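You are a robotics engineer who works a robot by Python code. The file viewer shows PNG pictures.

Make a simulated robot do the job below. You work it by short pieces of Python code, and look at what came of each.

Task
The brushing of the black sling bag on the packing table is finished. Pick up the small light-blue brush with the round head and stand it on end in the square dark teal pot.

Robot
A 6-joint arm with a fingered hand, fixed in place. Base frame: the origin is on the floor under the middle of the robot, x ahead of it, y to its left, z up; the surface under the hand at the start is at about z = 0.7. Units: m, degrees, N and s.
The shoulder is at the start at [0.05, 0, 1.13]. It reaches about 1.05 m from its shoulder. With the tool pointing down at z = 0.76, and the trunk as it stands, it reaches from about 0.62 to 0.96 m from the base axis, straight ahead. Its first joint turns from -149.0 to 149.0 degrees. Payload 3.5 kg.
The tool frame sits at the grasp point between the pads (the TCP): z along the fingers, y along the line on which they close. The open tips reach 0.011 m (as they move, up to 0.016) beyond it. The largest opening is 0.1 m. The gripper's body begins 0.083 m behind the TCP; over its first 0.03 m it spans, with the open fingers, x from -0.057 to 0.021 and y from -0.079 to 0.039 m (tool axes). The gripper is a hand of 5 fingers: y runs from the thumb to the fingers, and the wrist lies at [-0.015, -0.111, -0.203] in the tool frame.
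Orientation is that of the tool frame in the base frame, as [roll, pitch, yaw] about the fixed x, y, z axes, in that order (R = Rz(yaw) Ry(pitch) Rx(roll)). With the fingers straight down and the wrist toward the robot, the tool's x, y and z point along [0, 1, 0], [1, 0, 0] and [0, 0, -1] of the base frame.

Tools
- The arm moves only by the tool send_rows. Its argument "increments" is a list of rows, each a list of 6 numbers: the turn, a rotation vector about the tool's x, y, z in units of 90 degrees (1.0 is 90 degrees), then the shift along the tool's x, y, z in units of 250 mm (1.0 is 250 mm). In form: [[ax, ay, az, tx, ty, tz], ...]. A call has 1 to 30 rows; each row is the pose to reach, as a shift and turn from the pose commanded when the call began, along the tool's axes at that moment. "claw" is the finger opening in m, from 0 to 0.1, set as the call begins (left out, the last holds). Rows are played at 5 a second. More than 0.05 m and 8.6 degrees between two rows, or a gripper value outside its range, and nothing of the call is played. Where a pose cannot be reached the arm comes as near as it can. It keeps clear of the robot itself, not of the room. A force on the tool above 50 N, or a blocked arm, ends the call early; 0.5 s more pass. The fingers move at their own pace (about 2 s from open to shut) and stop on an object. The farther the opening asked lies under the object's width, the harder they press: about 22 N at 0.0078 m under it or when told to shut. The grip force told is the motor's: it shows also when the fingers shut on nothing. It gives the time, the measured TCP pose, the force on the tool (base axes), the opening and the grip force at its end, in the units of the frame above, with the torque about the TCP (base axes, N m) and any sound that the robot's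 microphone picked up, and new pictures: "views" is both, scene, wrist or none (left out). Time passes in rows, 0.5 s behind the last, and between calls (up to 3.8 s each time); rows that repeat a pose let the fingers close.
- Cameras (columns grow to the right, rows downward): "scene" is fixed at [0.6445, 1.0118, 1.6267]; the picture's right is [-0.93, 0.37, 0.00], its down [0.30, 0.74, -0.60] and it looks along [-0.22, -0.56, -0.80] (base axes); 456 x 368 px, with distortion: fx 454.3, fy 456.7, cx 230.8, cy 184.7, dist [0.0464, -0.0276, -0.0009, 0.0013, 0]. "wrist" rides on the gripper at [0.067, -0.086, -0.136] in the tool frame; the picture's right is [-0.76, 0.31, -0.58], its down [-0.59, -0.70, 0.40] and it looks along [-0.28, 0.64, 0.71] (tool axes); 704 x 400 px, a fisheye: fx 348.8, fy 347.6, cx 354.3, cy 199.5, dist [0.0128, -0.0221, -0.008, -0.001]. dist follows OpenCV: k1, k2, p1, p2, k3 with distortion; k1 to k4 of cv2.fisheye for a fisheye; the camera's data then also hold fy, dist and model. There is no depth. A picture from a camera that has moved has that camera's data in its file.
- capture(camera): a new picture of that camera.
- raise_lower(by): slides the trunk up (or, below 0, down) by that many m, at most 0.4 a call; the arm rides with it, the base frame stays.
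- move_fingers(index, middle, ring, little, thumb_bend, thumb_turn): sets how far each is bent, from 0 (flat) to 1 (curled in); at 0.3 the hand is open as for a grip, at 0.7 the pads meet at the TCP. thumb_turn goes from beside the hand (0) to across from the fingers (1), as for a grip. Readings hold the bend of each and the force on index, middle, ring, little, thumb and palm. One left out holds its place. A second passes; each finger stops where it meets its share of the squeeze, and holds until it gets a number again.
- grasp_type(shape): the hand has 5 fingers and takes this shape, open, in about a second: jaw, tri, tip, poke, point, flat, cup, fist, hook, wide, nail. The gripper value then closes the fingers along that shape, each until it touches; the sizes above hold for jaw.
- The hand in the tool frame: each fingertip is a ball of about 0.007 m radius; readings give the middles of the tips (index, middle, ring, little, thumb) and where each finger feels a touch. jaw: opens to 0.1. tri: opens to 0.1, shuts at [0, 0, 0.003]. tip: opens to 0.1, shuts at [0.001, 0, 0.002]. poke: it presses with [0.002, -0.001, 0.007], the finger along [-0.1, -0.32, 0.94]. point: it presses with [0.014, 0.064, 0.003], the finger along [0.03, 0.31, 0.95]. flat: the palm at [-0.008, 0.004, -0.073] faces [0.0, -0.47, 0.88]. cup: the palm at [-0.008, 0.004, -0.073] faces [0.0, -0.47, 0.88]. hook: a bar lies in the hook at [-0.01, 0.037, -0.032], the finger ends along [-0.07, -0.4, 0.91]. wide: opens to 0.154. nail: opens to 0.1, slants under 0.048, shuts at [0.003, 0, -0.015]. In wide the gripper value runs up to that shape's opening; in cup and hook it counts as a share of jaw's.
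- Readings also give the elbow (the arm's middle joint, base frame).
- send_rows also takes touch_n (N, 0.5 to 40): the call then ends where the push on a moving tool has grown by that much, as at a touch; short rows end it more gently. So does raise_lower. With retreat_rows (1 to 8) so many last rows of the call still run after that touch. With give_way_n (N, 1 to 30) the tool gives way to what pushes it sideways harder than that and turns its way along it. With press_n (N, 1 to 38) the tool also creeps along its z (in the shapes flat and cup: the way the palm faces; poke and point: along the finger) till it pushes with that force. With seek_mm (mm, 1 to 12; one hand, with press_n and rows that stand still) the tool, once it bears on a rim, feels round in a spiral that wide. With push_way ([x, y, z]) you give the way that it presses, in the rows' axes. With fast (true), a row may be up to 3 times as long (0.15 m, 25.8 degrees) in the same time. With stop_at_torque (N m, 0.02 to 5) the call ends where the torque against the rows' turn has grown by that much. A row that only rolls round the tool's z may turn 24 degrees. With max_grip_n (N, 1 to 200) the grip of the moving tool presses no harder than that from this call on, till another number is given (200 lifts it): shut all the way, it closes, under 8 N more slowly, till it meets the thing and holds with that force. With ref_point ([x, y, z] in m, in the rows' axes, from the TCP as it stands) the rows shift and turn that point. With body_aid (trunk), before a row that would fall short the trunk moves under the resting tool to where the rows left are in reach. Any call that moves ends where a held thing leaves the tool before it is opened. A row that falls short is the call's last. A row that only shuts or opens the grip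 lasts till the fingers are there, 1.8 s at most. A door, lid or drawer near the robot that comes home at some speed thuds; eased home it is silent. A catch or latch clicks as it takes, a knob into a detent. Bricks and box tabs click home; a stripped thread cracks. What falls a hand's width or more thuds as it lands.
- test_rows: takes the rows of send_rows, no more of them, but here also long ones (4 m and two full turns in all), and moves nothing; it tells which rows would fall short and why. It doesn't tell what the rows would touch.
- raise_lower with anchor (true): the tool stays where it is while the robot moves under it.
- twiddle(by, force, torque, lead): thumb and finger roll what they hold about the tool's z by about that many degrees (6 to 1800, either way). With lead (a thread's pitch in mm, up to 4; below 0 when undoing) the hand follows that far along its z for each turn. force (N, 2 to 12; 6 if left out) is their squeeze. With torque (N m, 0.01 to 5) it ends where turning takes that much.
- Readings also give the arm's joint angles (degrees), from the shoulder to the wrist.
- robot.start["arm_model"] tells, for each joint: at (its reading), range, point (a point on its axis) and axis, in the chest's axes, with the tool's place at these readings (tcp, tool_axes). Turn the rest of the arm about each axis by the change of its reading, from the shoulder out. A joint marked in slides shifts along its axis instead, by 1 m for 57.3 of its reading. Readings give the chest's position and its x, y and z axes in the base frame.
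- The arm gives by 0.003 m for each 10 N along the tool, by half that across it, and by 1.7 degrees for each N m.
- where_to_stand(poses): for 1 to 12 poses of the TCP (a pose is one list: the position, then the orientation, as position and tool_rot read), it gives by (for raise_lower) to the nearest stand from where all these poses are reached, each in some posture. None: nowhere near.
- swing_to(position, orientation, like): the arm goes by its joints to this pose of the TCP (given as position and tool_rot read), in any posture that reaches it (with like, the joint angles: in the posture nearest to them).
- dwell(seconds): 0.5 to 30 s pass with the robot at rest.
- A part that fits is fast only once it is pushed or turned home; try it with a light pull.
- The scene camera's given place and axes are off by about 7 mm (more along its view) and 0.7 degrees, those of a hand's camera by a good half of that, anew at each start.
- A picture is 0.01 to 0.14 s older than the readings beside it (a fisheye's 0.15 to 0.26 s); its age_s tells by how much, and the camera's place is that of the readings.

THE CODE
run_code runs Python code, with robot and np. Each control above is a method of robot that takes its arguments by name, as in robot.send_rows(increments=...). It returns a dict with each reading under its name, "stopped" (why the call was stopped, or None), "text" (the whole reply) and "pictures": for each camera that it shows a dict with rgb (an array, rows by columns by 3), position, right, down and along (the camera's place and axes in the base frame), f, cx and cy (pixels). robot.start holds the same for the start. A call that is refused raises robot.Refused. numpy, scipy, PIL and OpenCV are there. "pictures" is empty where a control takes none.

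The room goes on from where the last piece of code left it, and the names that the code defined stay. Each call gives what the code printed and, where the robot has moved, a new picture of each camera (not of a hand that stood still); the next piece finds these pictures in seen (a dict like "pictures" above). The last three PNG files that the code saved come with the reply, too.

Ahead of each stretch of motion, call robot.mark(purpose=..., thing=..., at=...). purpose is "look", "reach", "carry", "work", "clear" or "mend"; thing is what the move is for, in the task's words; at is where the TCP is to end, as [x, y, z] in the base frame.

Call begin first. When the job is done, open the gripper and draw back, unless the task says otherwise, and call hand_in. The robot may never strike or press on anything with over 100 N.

Request:
begin()

```text
The code runs in /workdir/runs/start0.
clock: 0.0
position: [0.1305, 0.5191, 1.1046]
tool_rot: [180.0, 0.0, 90.0]
force: [-0.4, 0.3, 0.3]
ft_torque: [0.01, 0.02, 0.0]
gripper_width: 0.0995
grip_force: 0.0
shape: jaw
bend: [0.3, 0.3, 0.3, 0.3, 0.3, 0.98]
finger forces: [0.1, 0.2, 0.0, 0.1, 0.1, 0.1]
fingertips: [[0.006, 0.0555, -0.0001], [-0.0115, 0.057, 0.0044], [-0.0284, 0.0566, 0.0007], [-0.0434, 0.053, -0.022], [-0.0003, -0.057, 0.0033]]
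joint angles: [-93.3, 109.5, 0.0, 3.0, -39.0, -107.4, 80.5]
elbow: [0.0263, 0.4057, 1.2775]
trunk travel left (down, up): [-0.625, 0.085]
chest position: [-0.002, 0.003, 1.1299]
chest axes: [[1.0, 0.0004, 0.0019], [-0.0004, 1.0, -0.0018], [-0.0019, 0.0018, 1.0]]
at 0 s; pictures: scene, wrist
```

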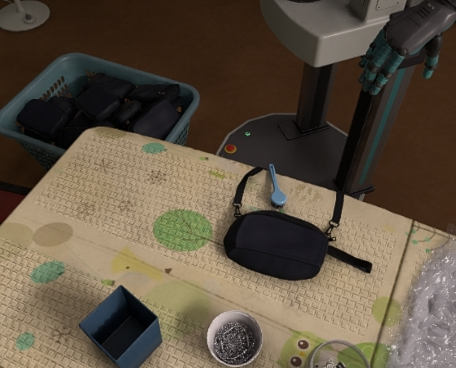

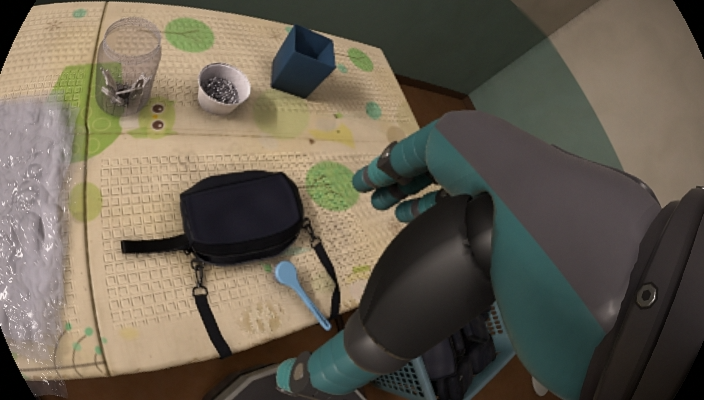

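```python
import cv2, json
from PIL import Image
s=robot.start
for k,v in s.items():
    if k not in('pictures',): print(k, v)
for n,p in s['pictures'].items():
    print(n,{k:v for k,v in p.items() if k!='rgb'})
def up(img,box,sc,name):
    x0,y0,x1,y1=box
    im=Image.fromarray(img[y0:y1,x0:x1]).resize(((x1-x0)*sc,(y1-y0)*sc),Image.BICUBIC)
    im.save(name)
S0=s['pictures']['scene'];W0=s['pictures']['wrist']
up(S0['rgb'],(0,0,456,368),3,'s.png')
up(W0['rgb'],(0,0,704,400),2,'w.png')
```

```text
stopped None
text clock: 0.0
position: [0.1305, 0.5191, 1.1046]
tool_rot: [180.0, 0.0, 90.0]
force: [-0.4, 0.3, 0.3]
ft_torque: [0.01, 0.02, 0.0]
gripper_width: 0.0995
grip_force: 0.0
shape: jaw
bend: [0.3, 0.3, 0.3, 0.3, 0.3, 0.98]
finger forces: [0.1, 0.2, 0.0, 0.1, 0.1, 0.1]
fingertips: [[0.006, 0.0555, -0.0001], [-0.0115, 0.057, 0.0044], [-0.0284, 0.0566, 0.0007], [-0.0434, 0.053, -0.022], [-0.0003, -0.057, 0.0033]]
joint angles: [-93.3, 109.5, 0.0, 3.0, -39.0, -107.4, 80.5]
elbow: [0.0263, 0.4057, 1.2775]
trunk travel left (down, up): [-0.625, 0.085]
chest position: [-0.002, 0.003, 1.1299]
chest axes: [[1.0, 0.0004, 0.0019], [-0.0004, 1.0, -0.0018], [-0.0019, 0.0018, 1.0]]
clock 0.0
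position [0.1305, 0.5191, 1.1046]
tool_rot [180.0, 0.0, 90.0]
force [-0.4, 0.3, 0.3]
ft_torque [0.01, 0.02, 0.0]
gripper_width 0.0995
grip_force 0.0
shape jaw
bend [0.3, 0.3, 0.3, 0.3, 0.3, 0.98]
finger forces [0.1, 0.2, 0.0, 0.1, 0.1, 0.1]
fingertips [[0.006, 0.0555, -0.0001], [-0.0115, 0.057, 0.0044], [-0.0284, 0.0566, 0.0007], [-0.0434, 0.053, -0.022], [-0.0003, -0.057, 0.0033]]
joint angles [-93.3, 109.5, 0.0, 3.0, -39.0, -107.4, 80.5]
elbow [0.0263, 0.4057, 1.2775]
trunk travel left (down, up) [-0.625, 0.085]
chest position [-0.002, 0.003, 1.1299]
chest axes [[1.0, 0.0004, 0.0019], [-0.0004, 1.0, -0.0018], [-0.0019, 0.0018, 1.0]]
arm_model {'at': [-93.31, 109.53, 0.0, 3.03, -38.97, -107.39, 80.51], 'range': [[-147.0, 147.0], [38.0, 138.0], [0.0, 0.0], [0.0, 19.0], [-164.0, 164.0], [-115.0, 115.0], [-172.0, 172.0]], 'point': [[0.0519, -0.0018, -0.1298], [0.0521, -0.002, 0.0002], [0.0328, 0.3365, 0.1212], [0.0289, 0.4049, 0.1457], [0.0289, 0.4049, 0.1457], [0.0235, 0.499, 0.1793], [0.0625, 0.4991, 0.1273]], 'axis': [[-0.0019, 0.0018, -1.0], [0.9983, 0.0577, -0.0018], [0.0, 0.0, 0.0], [-0.0537, 0.9403, 0.3361], [-0.0537, 0.9403, 0.3361], [0.7894, -0.1661, 0.591], [0.5996, 0.0024, -0.8003]], 'slides': [False, False, False, True, False, False, False], 'tcp': [0.1341, 0.5146, -0.0239], 'tool_axes': [[-0.0005, 1.0, 0.0027], [1.0, 0.0005, -0.0028], [-0.0028, 0.0027, -1.0]]}
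scene {'position': array([0.6445, 1.0118, 1.6267]), 'right': array([-0.9284,  0.3716,  0.    ]), 'down': array([ 0.296 ,  0.7395, -0.6046]), 'along': array([-0.2246, -0.5613, -0.7965]), 'f': 454.3, 'cx': 230.8, 'cy': 184.7, 'fy': 456.7, 'dist': array([ 0.0464, -0.0276, -0.0009,  0.0013,  0.    ]), 'model': 'radial', 'age_s': 0.077}
wrist {'position': array([0.043 , 0.5838, 1.2388]), 'right': array([ 0.306 , -0.7567,  0.5777]), 'down': array([-0.7028, -0.5888, -0.3992]), 'along': array([ 0.6422, -0.2839, -0.712 ]), 'f': 348.8, 'cx': 354.3, 'cy': 199.5, 'fy': 347.6, 'dist': array([ 0.0128, -0.0221, -0.008 , -0.001 ]), 'model': 'fisheye', 'age_s': 0.238}
at 0 s; pictures: s.png, w.png
```

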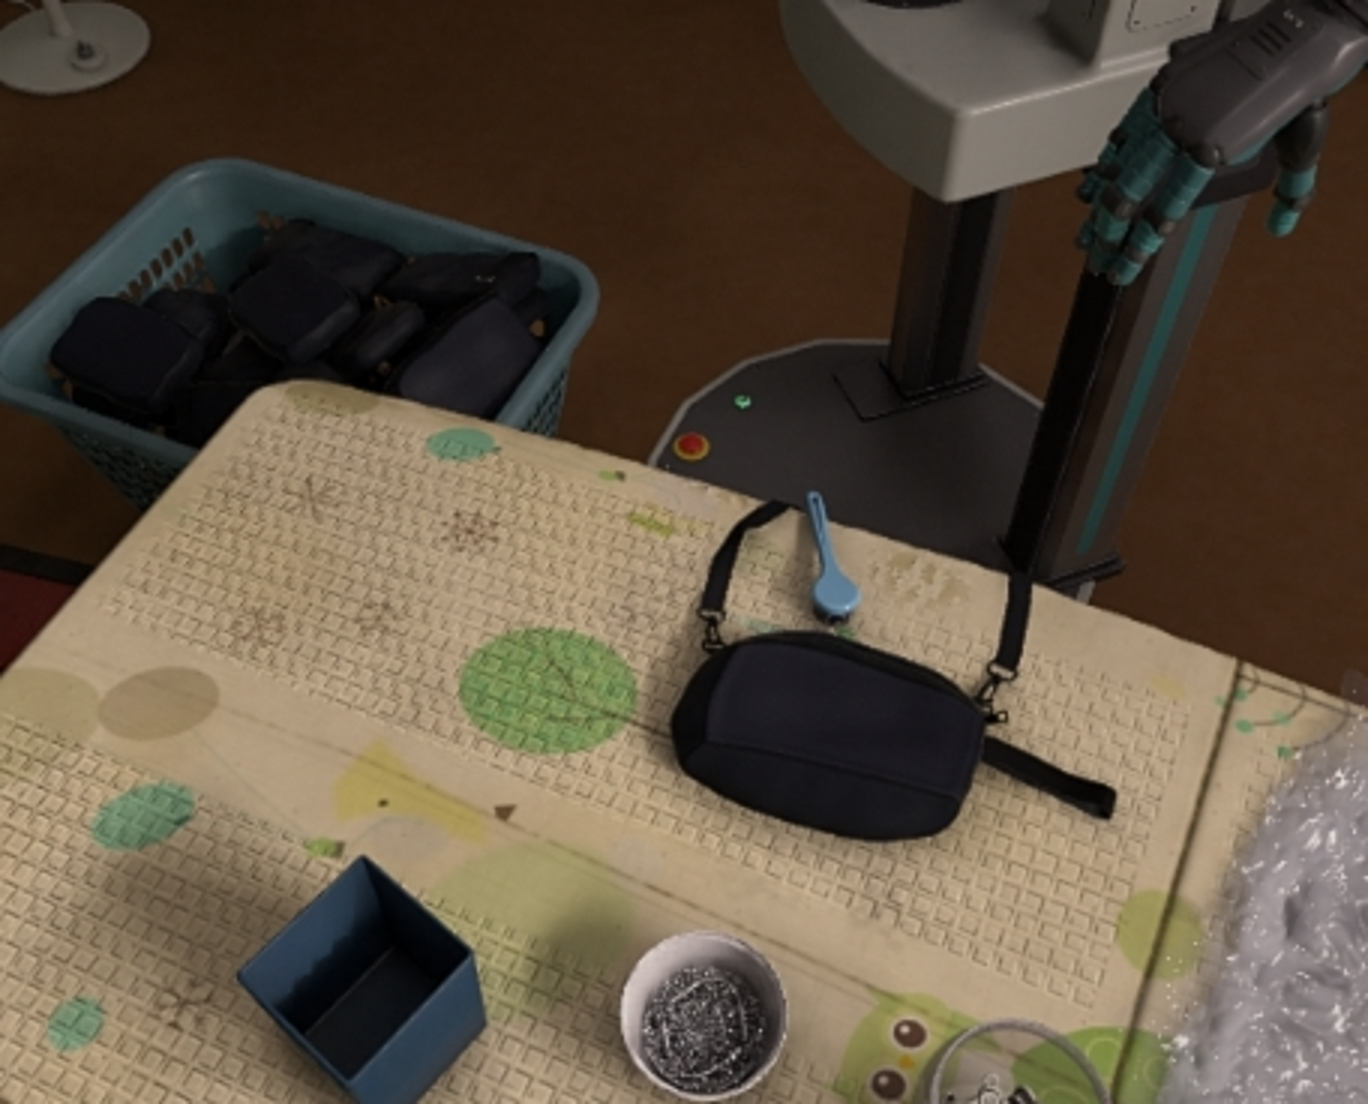

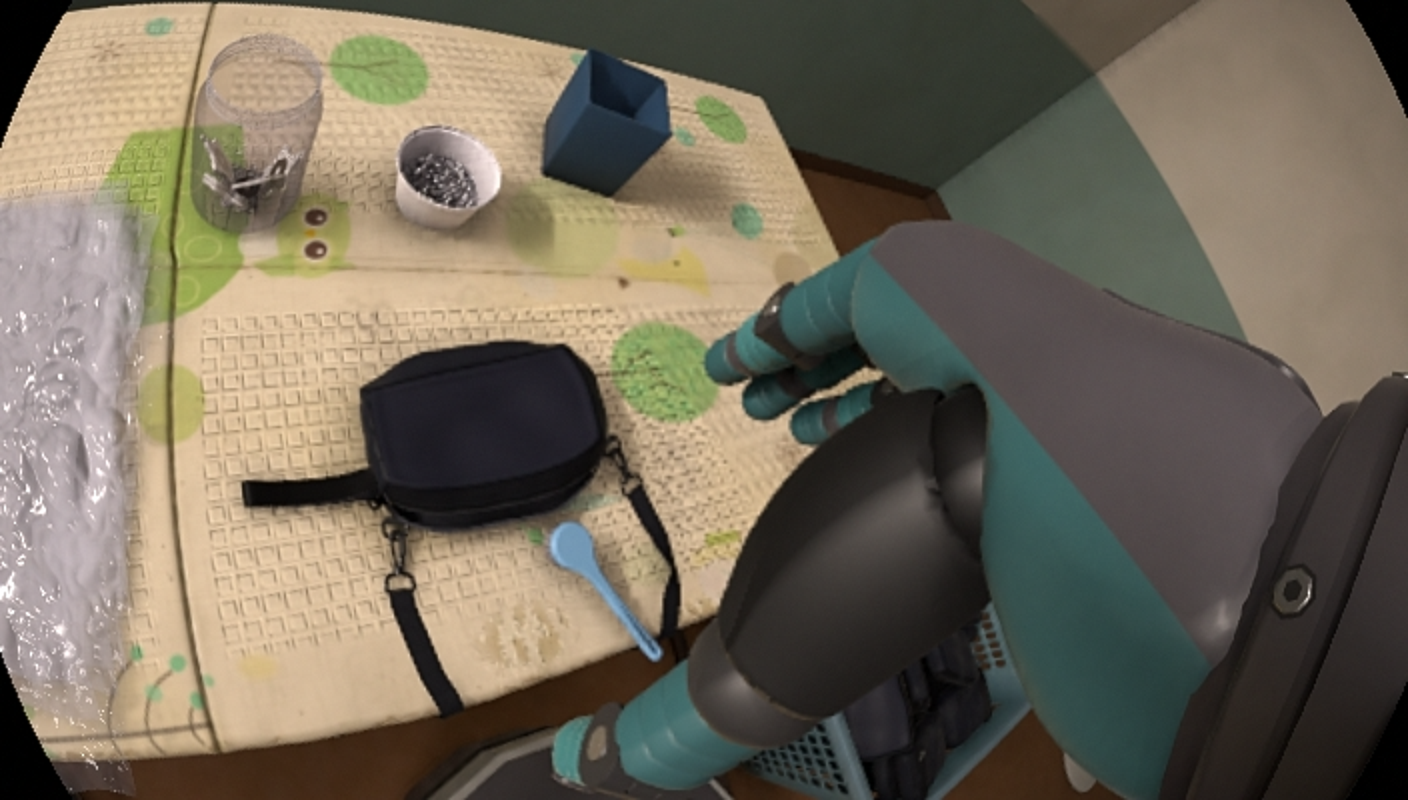

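```python
from PIL import ImageDraw
def upg(img,box,sc,name,step=10,gain=1.0,gamma=1.0):
    x0,y0,x1,y1=box
    a=img[y0:y1,x0:x1].astype(float)
    a=np.clip(255*(a/255)**gamma*gain,0,255).astype(np.uint8)
    im=Image.fromarray(a).resize(((x1-x0)*sc,(y1-y0)*sc),Image.BICUBIC)
    d=ImageDraw.Draw(im)
    for x in range((x0+step-1)//step*step,x1,step):
        X=(x-x0+0.5)*sc; d.line([(X,0),(X,8)],fill=(255,0,0)); d.text((X+2,8),str(x),fill=(255,0,0))
    for y in range((y0+step-1)//step*step,y1,step):
        Y=(y-y0+0.5)*sc; d.line([(0,Y),(8,Y)],fill=(255,0,0)); d.text((10,Y-4),str(y),fill=(255,0,0))
    im.save(name); return im
def ray(p,u,v):
    K=np.array([[p['f'],0,p['cx']],[0,p['fy'],p['cy']],[0,0,1]])
    pt=np.array([[[u,v]]],float)
    if p['model']=='fisheye':
        xd=(u-p['cx'])/p['f'];yd=(v-p['cy'])/p['fy'];td=np.hypot(xd,yd);k=p['dist'];t=td
        for i in range(30):
            t=td/(1+k[0]*t**2+k[1]*t**4+k[2]*t**6+k[3]*t**8)
        d=np.array([np.sin(t)*xd/td,np.sin(t)*yd/td,np.cos(t)])
    else:
        x,y=cv2.undistortPoints(pt,K,np.array(p['dist']))[0,0]; d=np.array([x,y,1.])
    w=d[0]*np.array(p['right'])+d[1]*np.array(p['down'])+d[2]*np.array(p['along'])
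    return np.array(p['position']),w/np.linalg.norm(w)
def proj(p,P):
    d=np.array(P)-p['position'];x,y,z=d@p['right'],d@p['down'],d@p['along'];k=p['dist']
    if p['model']=='fisheye':
        r=np.hypot(x,y);t=np.arctan2(r,z);td=t*(1+k[0]*t**2+k[1]*t**4+k[2]*t**6+k[3]*t**8)
        return np.array([p['cx']+p['f']*td*x/r,p['cy']+p['fy']*td*y/r])
    x/=z;y/=z;r2=x*x+y*y;g=1+k[0]*r2+k[1]*r2*r2+k[4]*r2**3
    xd=x*g+2*k[2]*x*y+k[3]*(r2+2*x*x);yd=y*g+k[2]*(r2+2*y*y)+2*k[3]*x*y
    return np.array([p['cx']+p['f']*xd,p['cy']+p['fy']*yd])
def onz(p,u,v,z):
    o,d=ray(p,u,v);return o+d*(z-o[2])/d[2]
def tri(*obs):
    A=np.zeros((3,3));b=np.zeros(3);rs=[]
    for p,u,v in obs:
        o,d=ray(p,u,v);M=np.eye(3)-np.outer(d,d);A+=M;b+=M@o;rs.append((o,M))
    X=np.linalg.solve(A,b);return X,[float(np.linalg.norm(M@(X-o))) for o,M in rs]
np.set_printoptions(precision=4,suppress=True)
upg(S0['rgb'],(230,150,310,225),12,'a.png')
upg(W0['rgb'],(255,245,350,340),10,'b.png')
a=upg(S0['rgb'],(70,275,175,368),8,'c1.png',gamma=0.6)
b=upg(W0['rgb'],(260,15,350,108),8,'c2.png',gamma=0.6)
c=Image.new('RGB',(a.width+b.width,a.height));c.paste(a,(0,0));c.paste(b,(a.width,0));c.save('c.png')
```

```text
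at 0 s; pictures: c1.png, c2.png, c.png
```

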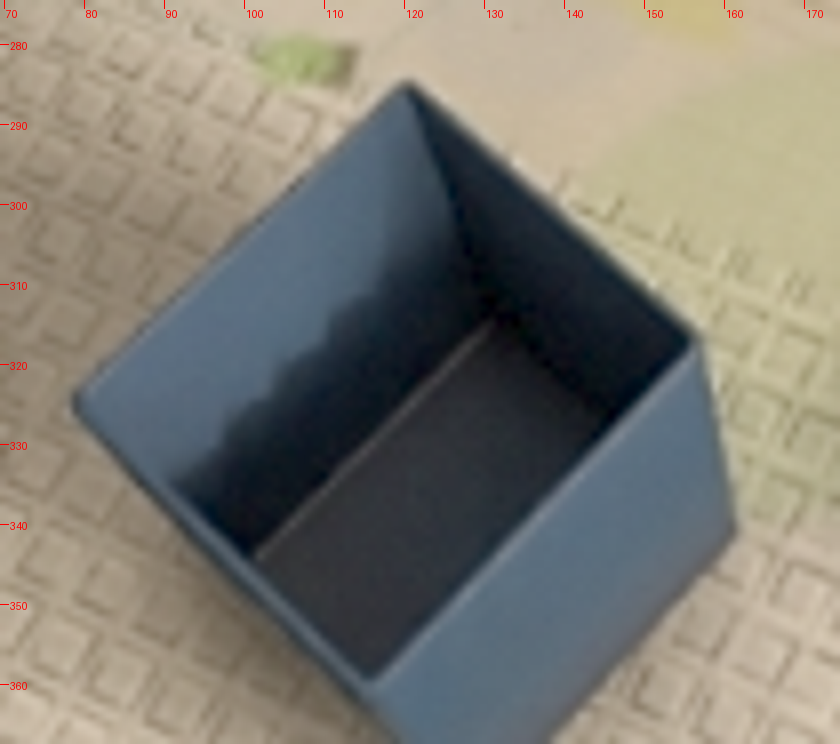

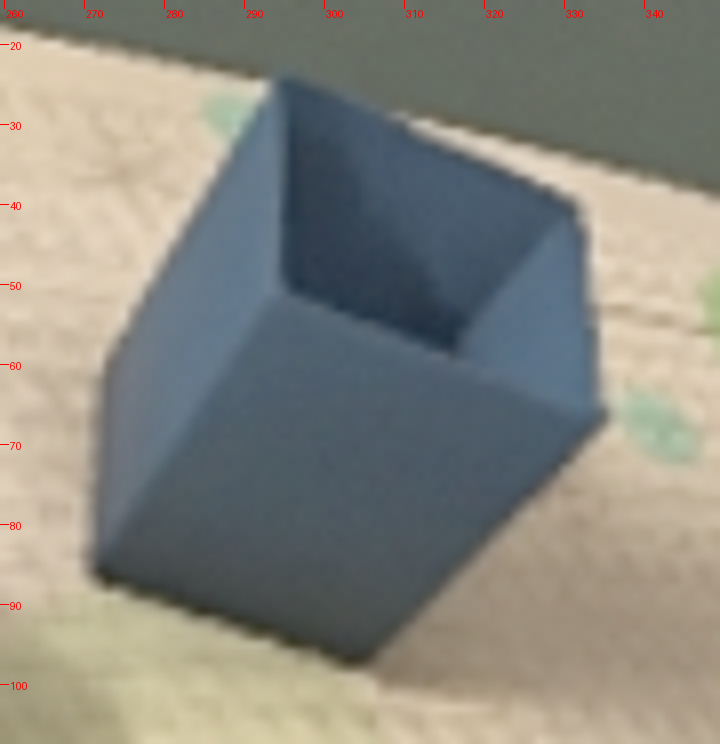

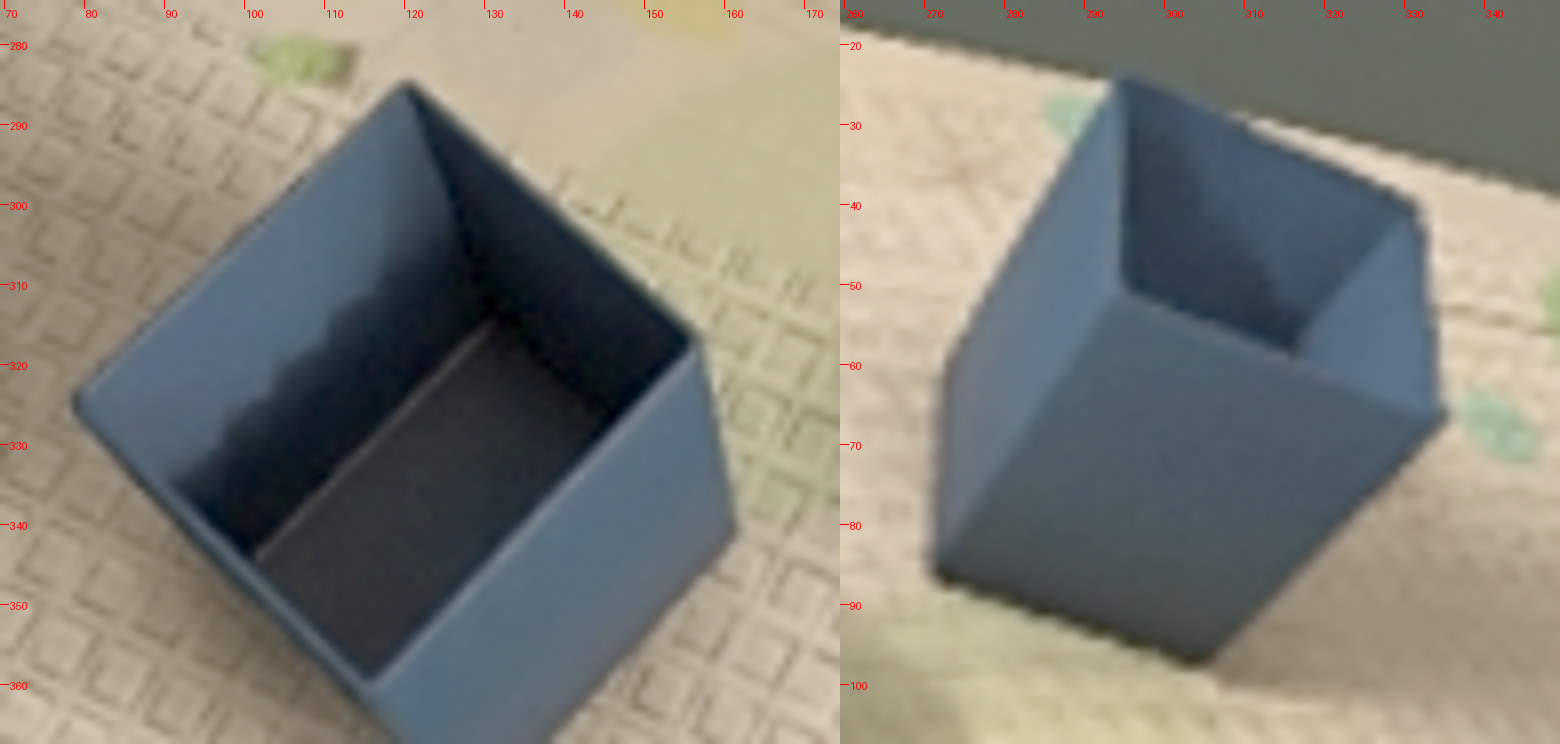

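View /workdir/runs/start0/a.png

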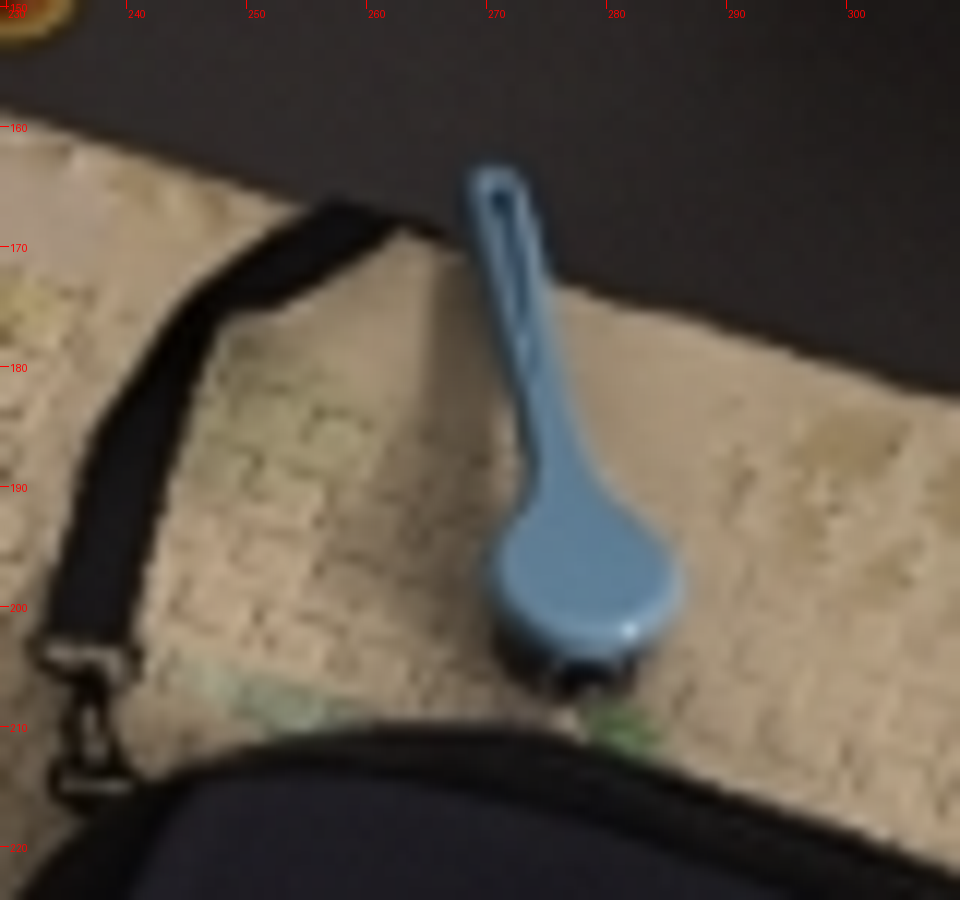

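View /workdir/runs/start0/b.png

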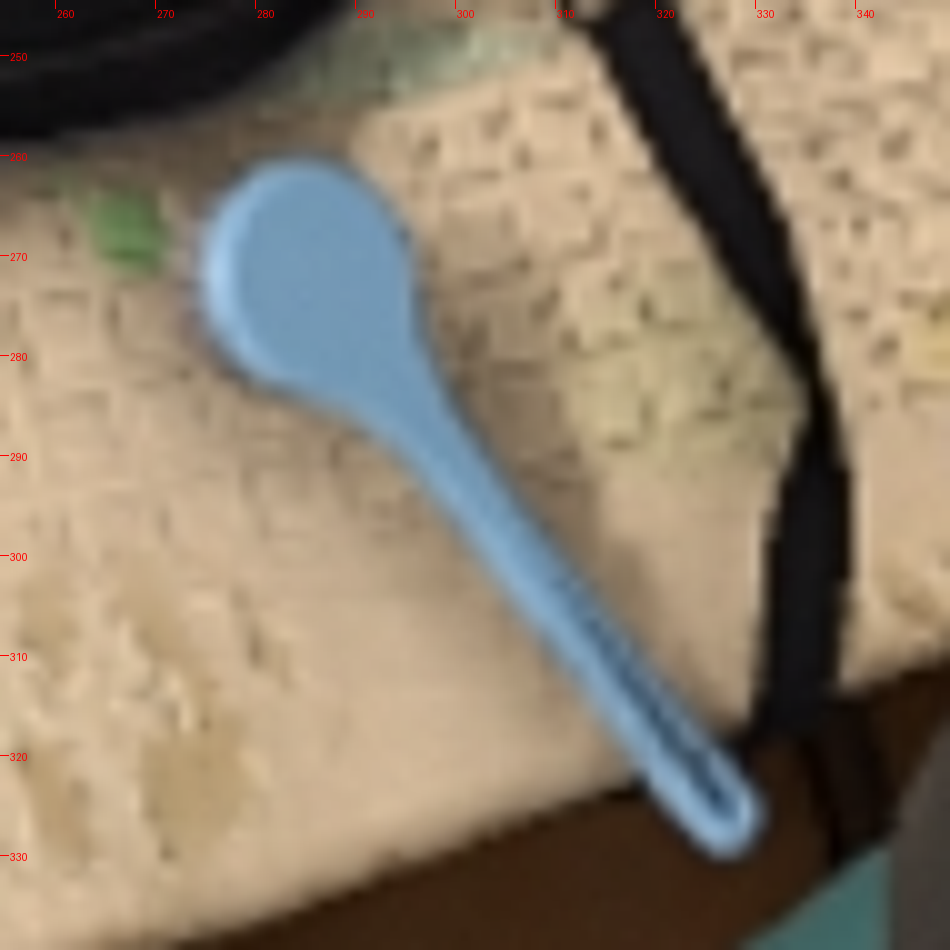

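```python
pts={
'head':((278.3,197.3),(285.2,271.3)),
'tail':((270.7,164.5),(327.6,328)),
'green':((281,210.3),(267,267.5)),
'potA(near robot,-y..)':((120.3,284.7),(335,66.5)),
'potB':((157,317),(294.7,50.5)),
'potC':((116,360),(294.7,24)),
'potD':((78.7,324.5),(332,39.7)),
'potBbot':((161.5,341),(271,86)),
'tri':((168.3,270.3),(311.5,141.2)),
'dot':((127.3,267.3),(338,131.3)),
'eye1':((302.7,344),(157.5,124.5)),
'eye2':((296,361),(157.7,108.3)),
'leaf':((107.5,282),(337.5,115.5)),
'bigleaf':((182.3,229.7),(332.5,186)),
'strapend':((370.5,266.5),(122,246.5)),
}
for k,(a,b) in pts.items():
    X,e=tri((S0,*a),(W0,*b));print(k,X,np.round(e,4))
```

```text
head [0.2911 0.4398 0.7077] [0.0042 0.0042]
tail [0.2519 0.3136 0.6792] [0.006 0.006]
green [0.2912 0.4633 0.6802] [0.0025 0.0025]
potA(near robot,-y..) [0.7017 0.5821 0.8136] [0.0006 0.0006]
potB [0.6541 0.6693 0.8127] [0.0005 0.0005]
potC [0.7405 0.7169 0.8118] [0.0008 0.0008]
potD [0.7894 0.6296 0.812 ] [0.0001 0.0001]
potBbot [0.6609 0.6686 0.6874] [0.0005 0.0005]
tri [0.6022 0.517  0.6833] [0.003 0.003]
dot [0.6867 0.4757 0.6836] [0.0023 0.0023]
eye1 [0.3928 0.7805 0.6814] [0.0002 0.0002]
eye2 [0.4211 0.8054 0.682 ] [0.0001 0.0001]
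leaf [0.7358 0.4962 0.6828] [0.0004 0.0004]
bigleaf [0.5384 0.4233 0.6784] [0.003 0.003]
strapend [0.1712 0.6829 0.6867] [0.0005 0.0005]
at 0 s; pictures: none, as the robot has not moved
```

```python
from scipy.spatial.transform import Rotation as Rot
def projN(p,P):
    d=np.asarray(P,float)-p['position'];x,y,z=d@p['right'],d@p['down'],d@p['along'];k=p['dist']
    if p['model']=='fisheye':
        r=np.hypot(x,y)+1e-12;t=np.arctan2(r,z);td=t*(1+k[0]*t**2+k[1]*t**4+k[2]*t**6+k[3]*t**8)
        return np.stack([p['cx']+p['f']*td*x/r,p['cy']+p['fy']*td*y/r],-1)
    x=x/z;y=y/z;r2=x*x+y*y;g=1+k[0]*r2+k[1]*r2*r2+k[4]*r2**3
    xd=x*g+2*k[2]*x*y+k[3]*(r2+2*x*x);yd=y*g+k[2]*(r2+2*y*y)+2*k[3]*x*y
    return np.stack([p['cx']+p['f']*xd,p['cy']+p['fy']*yd],-1)
def topview(p,z,box,res=0.001):
    x0,x1,y0,y1=box
    xs=np.arange(x0,x1,res);ys=np.arange(y1,y0,-res)
    X,Y=np.meshgrid(xs,ys);P=np.stack([X,Y,np.full_like(X,z)],-1)
    uv=projN(p,P).astype(np.float32)
    return cv2.remap(p['rgb'],uv[...,0],uv[...,1],cv2.INTER_CUBIC)
def grid(im,box,res,step=0.05):
    im=Image.fromarray(im);d=ImageDraw.Draw(im);x0,x1,y0,y1=box
    for x in np.arange(np.ceil(x0/step)*step,x1,step):
        X=(x-x0)/res;d.line([(X,0),(X,10)],fill=(255,0,0));d.text((X+2,10),'%.2f'%x,fill=(255,0,0))
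        for y in np.arange(np.ceil(y0/step)*step,y1,step):
            Y=(y1-y)/res;d.point([(X,Y),(X+1,Y),(X-1,Y),(X,Y+1),(X,Y-1)],fill=(255,0,0))
    for y in np.arange(np.ceil(y0/step)*step,y1,step):
        Y=(y1-y)/res;d.text((2,Y-4),'%.2f'%y,fill=(255,0,0))
    return np.array(im)
box=(0.05,0.85,0.25,0.95)
A=topview(S0,0.683,box);B=topview(W0,0.683,box)
Image.fromarray(np.hstack([grid(A,box,0.001),grid(B,box,0.001)])).save('top.png')
a=upg(S0['rgb'],(210,190,350,290),6,'/tmp/x.png',gamma=0.5)
b=upg(W0['rgb'],(170,160,330,290),5,'/tmp/x.png',gamma=0.5)
c=Image.new('RGB',(a.width+b.width,b.height));c.paste(a,(0,0));c.paste(b,(a.width,0));c.save('c.png')
```

```text
at 0 s; pictures: top.png, x.png, c.png
```

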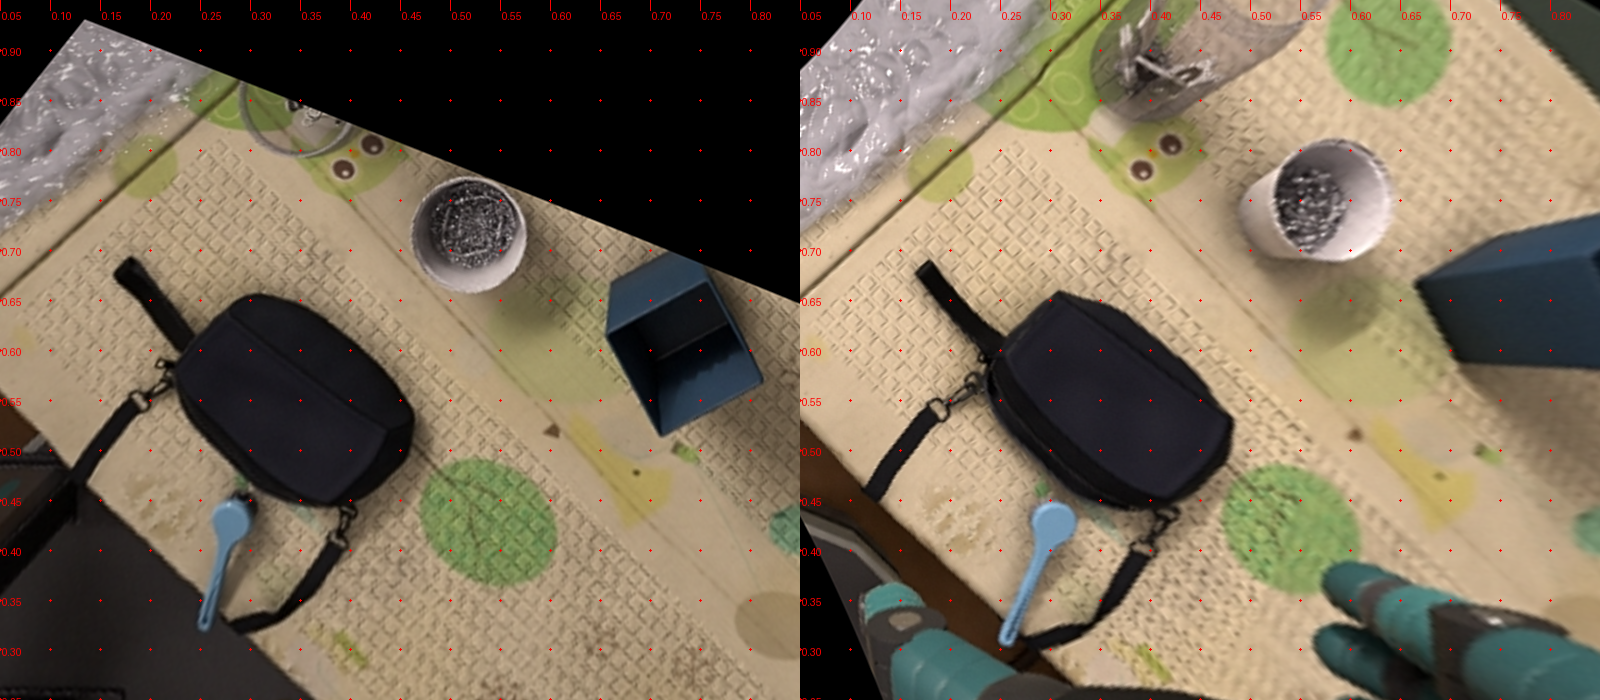

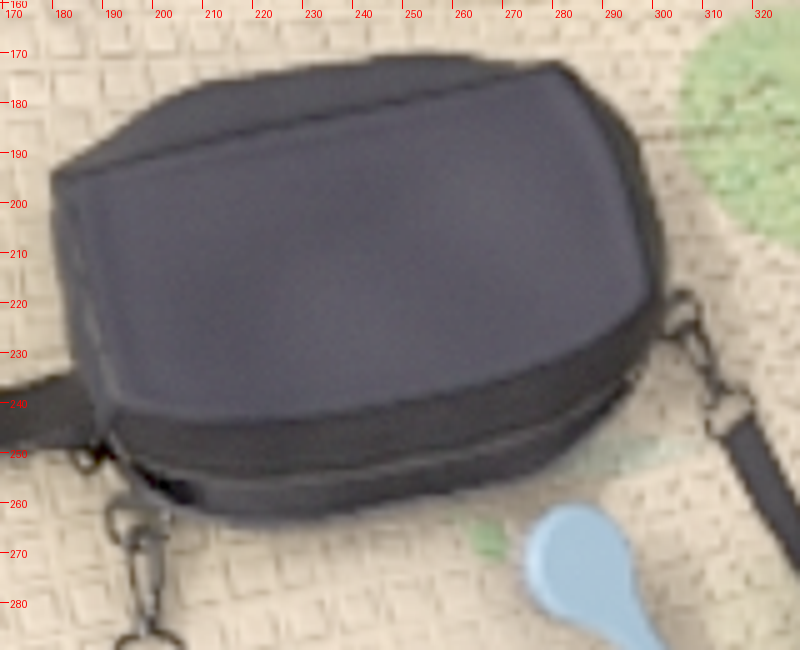

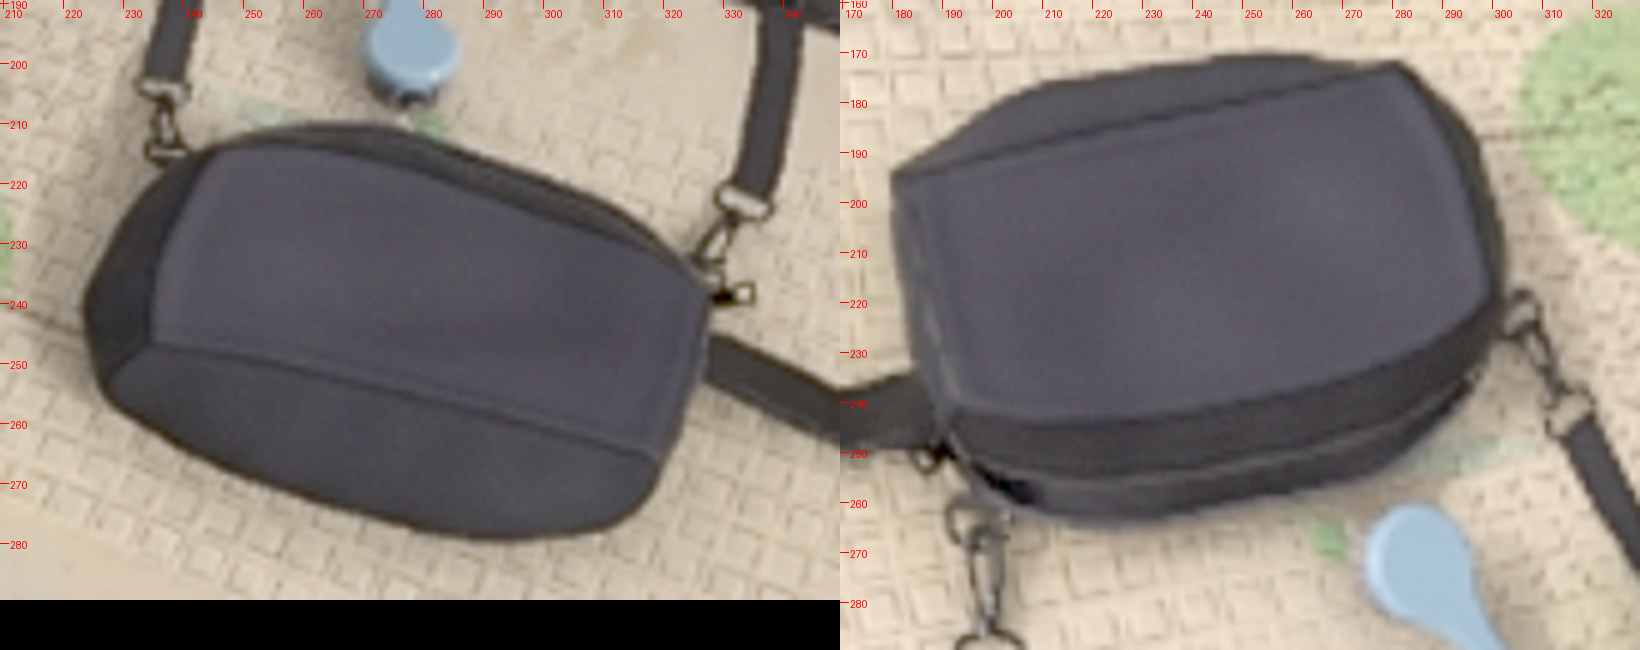

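```python
from scipy.optimize import least_squares
def match_plane(p,q,z,centers,half=0.03,srch=0.02,res=0.001,thr=0.6):
    out=[]
    for cx,cy in centers:
        A=topview(p,z,(cx-half,cx+half-1e-6,cy-half+1e-6,cy+half),res)
        h2=half+srch
        B=topview(q,z,(cx-h2,cx+h2-1e-6,cy-h2+1e-6,cy+h2),res)
        def f(I):
            I=I.astype(np.float32);I=cv2.GaussianBlur(I,(0,0),0.0015/res)
            L=cv2.GaussianBlur(I,(0,0),0.015/res)+1
            return I/L
        r=cv2.matchTemplate(f(B),f(A),cv2.TM_CCOEFF_NORMED)
        _,m,_,(j,i)=cv2.minMaxLoc(r)
        if 0<i<r.shape[0]-1 and 0<j<r.shape[1]-1:
            dj=0.5*(r[i,j-1]-r[i,j+1])/(r[i,j-1]-2*m+r[i,j+1]);di=0.5*(r[i-1,j]-r[i+1,j])/(r[i-1,j]-2*m+r[i+1,j])
            dx=(j+dj)*res-srch;dy=-((i+di)*res-srch)
            print(cx,cy,round(m,2),round(dx*1000,1),round(dy*1000,1))
            if m>thr: out.append((projN(p,[cx,cy,z]),projN(q,[cx+dx,cy+dy,z])))
    return out
cs=[(0.21,0.44),(0.395,0.30),(0.60,0.52),(0.68,0.475),(0.735,0.495),(0.395,0.78),(0.42,0.795),(0.195,0.785),(0.53,0.44),(0.5,0.47),(0.5,0.39),(0.59,0.46),(0.84,0.42),(0.12,0.71),(0.70,0.44),(0.64,0.52),(0.25,0.81),(0.34,0.37),(0.5,0.585)]
M01=match_plane(S0,W0,0.683,cs,half=0.025)
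for a,b in [((235,247),(280,173)),((318,265),(181,195)),((244,215),(299,217)),((326,238),(192,241))]:
    print(tri((S0,*a),(W0,*b)))
```

```text
0.21 0.44 0.77 -3.1 -13.8
0.395 0.3 0.75 2.3 -12.0
0.6 0.52 0.98 2.4 -4.0
0.68 0.475 0.92 3.0 -3.7
0.735 0.495 0.68 2.1 -1.9
0.395 0.78 0.89 -1.5 -0.6
0.42 0.795 0.56 -1.2 0.0
0.195 0.785 0.96 -4.1 -2.0
0.53 0.44 0.79 3.0 -6.7
0.5 0.47 0.72 1.6 -6.5
0.5 0.39 0.88 3.0 -9.2
0.59 0.46 0.91 2.7 -4.9
0.84 0.42 0.9 4.1 -2.1
0.12 0.71 0.99 -6.7 -6.2
0.7 0.44 0.93 3.9 -4.5
0.64 0.52 0.93 2.3 -4.6
0.25 0.81 0.96 -3.8 -1.2
0.34 0.37 0.88 2.6 -13.6
0.5 0.585 0.79 1.9 -4.2
(array([0.4465, 0.5382, 0.7208]), [0.002430028285699853, 0.0024300282856999835])
(array([0.2918, 0.6508, 0.7196]), [0.001520865849992158, 0.0015208658499923909])
(array([0.3932, 0.4646, 0.7184]), [0.0025577402678952305, 0.0025577402678951832])
(array([0.2405, 0.594 , 0.7151]), [0.0003591118122562546, 0.00035911181225641524])
at 0 s; pictures: none, as the robot has not moved
```

```python
def Rof(r): return Rot.from_euler('xyz',r['tool_rot'],degrees=True).as_matrix()
def tipsW(r): return np.array(r['position'])+np.array(r['fingertips'])@Rof(r).T
def overlay(p,pts,box,sc,name,rad=0.007,gamma=0.6,lines=None):
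    im=upg(p['rgb'],box,sc,name,gamma=gamma);d=ImageDraw.Draw(im)
    for P in pts:
        uv=projN(p,P);r=rad/np.linalg.norm(P-p['position'])*p['f']*sc
        X=(uv[0]-box[0]+0.5)*sc;Y=(uv[1]-box[1]+0.5)*sc
        d.ellipse([X-r,Y-r,X+r,Y+r],outline=(255,255,0));d.point([(X,Y)],fill=(255,0,0))
    for L in (lines or []):
        uv=projN(p,np.array(L));d.line([((u-box[0]+0.5)*sc,(v-box[1]+0.5)*sc) for u,v in uv],fill=(255,0,255))
    im.save(name);return im
T=tipsW(s)
print(projN(S0,T),projN(W0,T))
overlay(S0,T,(350,0,456,105),9,'a.png')
overlay(W0,T,(260,140,460,400),4,'b.png')
```

```text
[[372.3718  80.0457]
 [365.5537  76.1815]
 [361.1365  68.6372]
 [361.4138  52.4145]
 [424.5079  63.4828]] [[372.5706 178.404 ]
 [389.8736 197.291 ]
 [413.1246 211.3422]
 [455.5558 215.8138]
 [305.1477 367.4825]]
at 0 s; pictures: a.png, b.png
```

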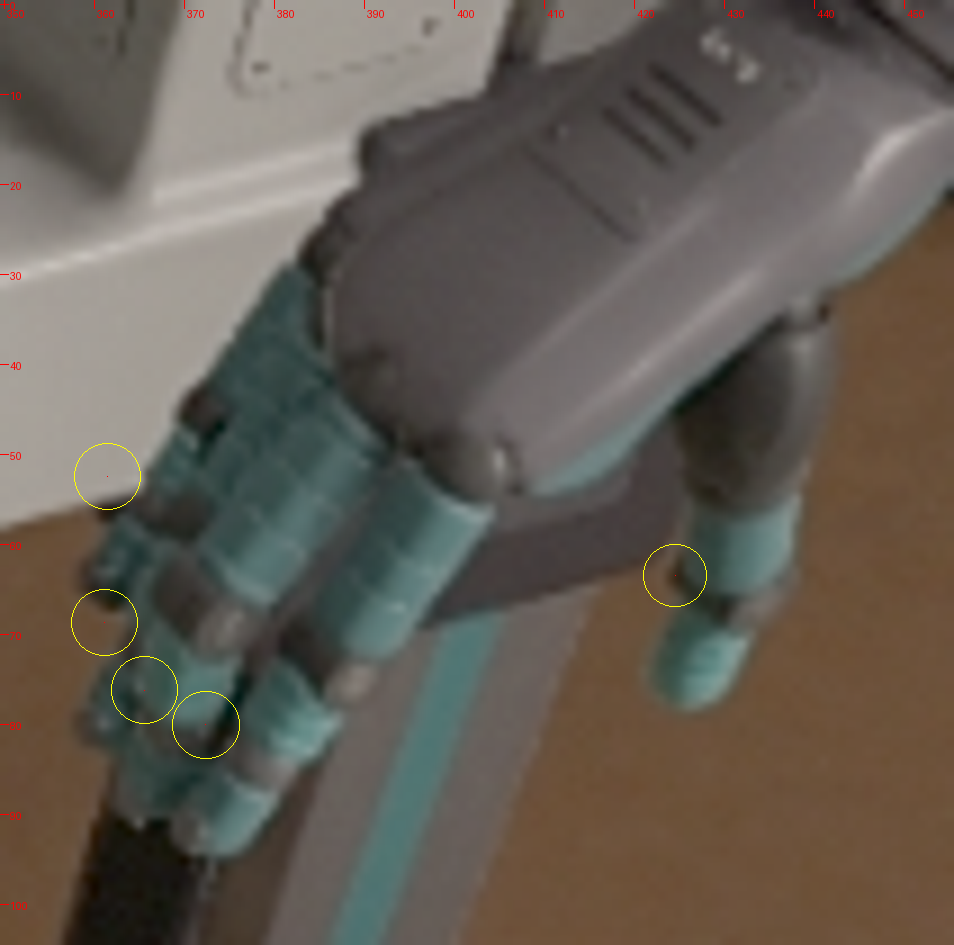

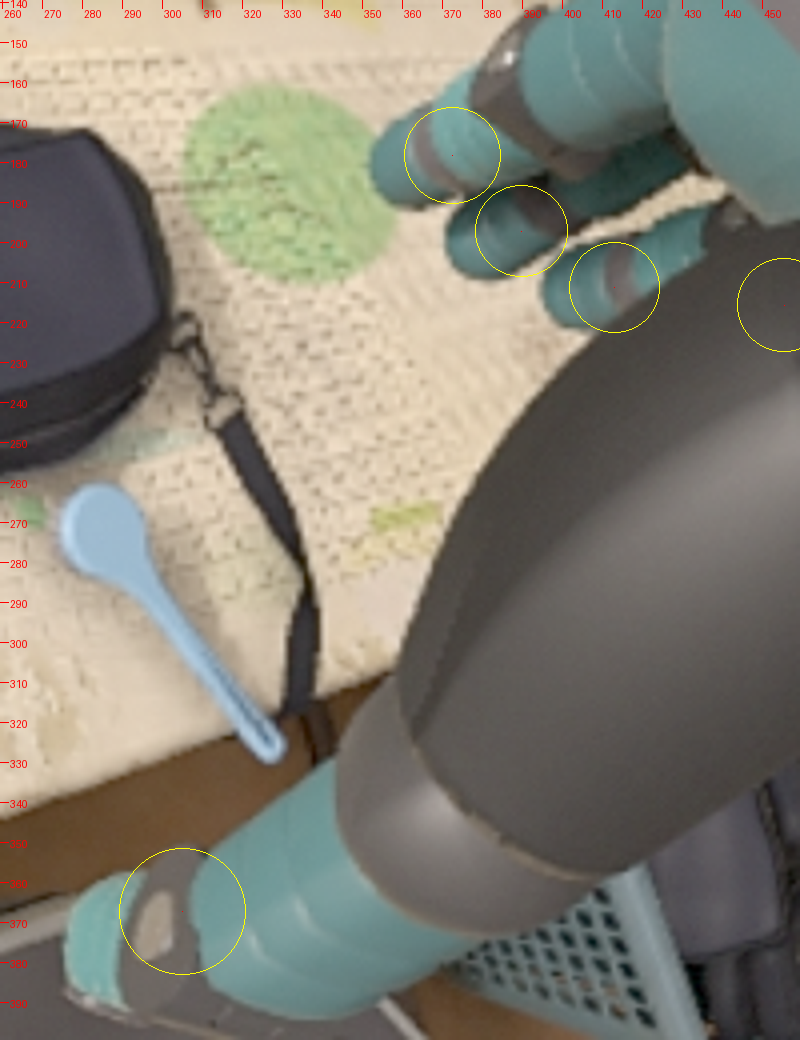

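```python
def corr(p,c):
    # c: 3 shifts, 3 rotations in camera axes
    Rc=np.stack([p['right'],p['down'],p['along']],1)
    u,_,vt=np.linalg.svd(Rc);Rc=u@vt
    R2=Rc@Rot.from_rotvec(c[3:6]).as_matrix()
    q=dict(p);q['position']=p['position']+Rc@c[:3];q['right'],q['down'],q['along']=R2.T
    return q
cams={'S0':(S0,'s'),'W0':(W0,'w')}
tracks=[]  # (name,kind,[(cam,u,v,sig)])
for i,(a,b) in enumerate(M01): tracks.append(('t%d'%i,'table',[('S0',*a,0.5),('W0',*b,0.5)]))
for k in ['head','tail','potA(near robot,-y..)','potB','potC','potD','potBbot']:
    a,b=pts[k];tracks.append((k[:4] if k.startswith('potA') else k,'free',[('S0',*a,0.7),('W0',*b,0.7)]))
anch=[('S0',T[4],(426,73.5),1.3),('S0',T[0],(373.5,90),1.3),('S0',T[1],(366,86.5),1.5),
      ('W0',T[0],(364,180),4),('W0',T[1],(382,198),4),('W0',T[2],(406,211),4),('W0',T[4],(292,375),6)]
def BA(verbose=True):
    X0=[]
    for n,k,ob in tracks:
        X0.append(tri(*[(cams[c][0],u,v) for c,u,v,sg in ob])[0])
    x0=np.r_[np.zeros(12),0.685,np.ravel(X0)]
    def res(x):
        cc={n:corr(p,x[:6] if t=='s' else x[6:12]) for n,(p,t) in cams.items()}
        r=[x[:3]/[0.005,0.005,0.009],x[3:6]/np.radians(0.6),x[6:9]/0.0035,x[9:12]/np.radians(0.4)]
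        X=x[13:].reshape(-1,3)
        for (n,k,ob),P in zip(tracks,X):
            for c,u,v,sg in ob: r.append((projN(cc[c],P)-(u,v))/sg)
            if k=='table': r.append([(P[2]-x[12])/0.0003])
        for c,P,uv,sg in anch: r.append((projN(cc[c],P)-uv)/sg)
        return np.concatenate(r)
    o=least_squares(res,x0,loss='soft_l1',x_scale=0.01)
    x=o.x;C=np.linalg.inv(o.jac.T@o.jac);sd=np.sqrt(np.diag(C))
    P={n:X for (n,k,ob),X in zip(tracks,x[13:].reshape(-1,3))}
    if verbose:
        print('cost',o.cost,len(o.fun)-len(x));print('scene',x[:3],np.degrees(x[3:6]));print('wrist',x[6:9],np.degrees(x[9:12]));print('table',x[12],sd[12])
        for i,(n,k,ob) in enumerate(tracks):
            if k!='table': print(n,P[n],sd[13+3*i:16+3*i])
        cc={n:corr(p,x[:6] if t=='s' else x[6:12]) for n,(p,t) in cams.items()}
        for c,Q,uv,sg in anch: print(c,projN(cc[c],Q)-uv)
    return x[:6],x[6:12],x[12],P
cs_,cw_,zt,P=BA()
Sc=corr(S0,cs_);Wc=corr(W0,cw_)
for a,b in [((235,247),(280,173)),((318,265),(181,195)),((244,215),(299,217)),((326,238),(192,241))]:
    print(tri((Sc,*a),(Wc,*b)))
box=(0.18,0.42,0.28,0.54)
A=topview(Sc,P['head'][2],box,0.0003);B=topview(Wc,P['head'][2],box,0.0003)
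Image.fromarray(np.hstack([grid(A,box,0.0003,0.02),grid(B,box,0.0003,0.02)])).save('top.png')
```

```text
cost 5.8856188091040265 56
scene [ 0.0007 -0.0032 -0.0019] [ 0.8284 -0.2007 -0.3269]
wrist [ 0.0031 -0.0001  0.0024] [0.2117 0.5359 0.254 ]
table 0.7014561005118027 0.005256851139718915
head [0.2909 0.4355 0.7301] [0.0026 0.0034 0.0055]
tail [0.2531 0.3119 0.7029] [0.0026 0.0049 0.0063]
potA [0.698  0.5742 0.8272] [0.0057 0.0044 0.0044]
potB [0.6501 0.6605 0.8262] [0.0052 0.0041 0.0044]
potC [0.7359 0.7077 0.8251] [0.0061 0.0046 0.0048]
potD [0.7849 0.6215 0.8253] [0.0067 0.0048 0.0048]
potBbot [0.6562 0.6593 0.7048] [0.0057 0.0044 0.0059]
S0 [-0.5628  0.128 ]
S0 [-0.0557 -0.1517]
S0 [ 0.667  -0.5526]
W0 [ 0.1057 -0.509 ]
W0 [-0.0641  0.5227]
W0 [-0.3675  1.6314]
W0 [ 2.9051 -3.599 ]
(array([0.444 , 0.531 , 0.7394]), [0.0003086870027832914, 0.00030868700278323765])
(array([0.2912, 0.6415, 0.741 ]), [0.003122653566286904, 0.003122653566286801])
(array([0.3916, 0.4588, 0.7381]), [0.0012632010336140094, 0.0012632010336141332])
(array([0.2411, 0.5864, 0.7386]), [0.0027691328696024015, 0.0027691328696023234])
at 0 s; pictures: top.png
```

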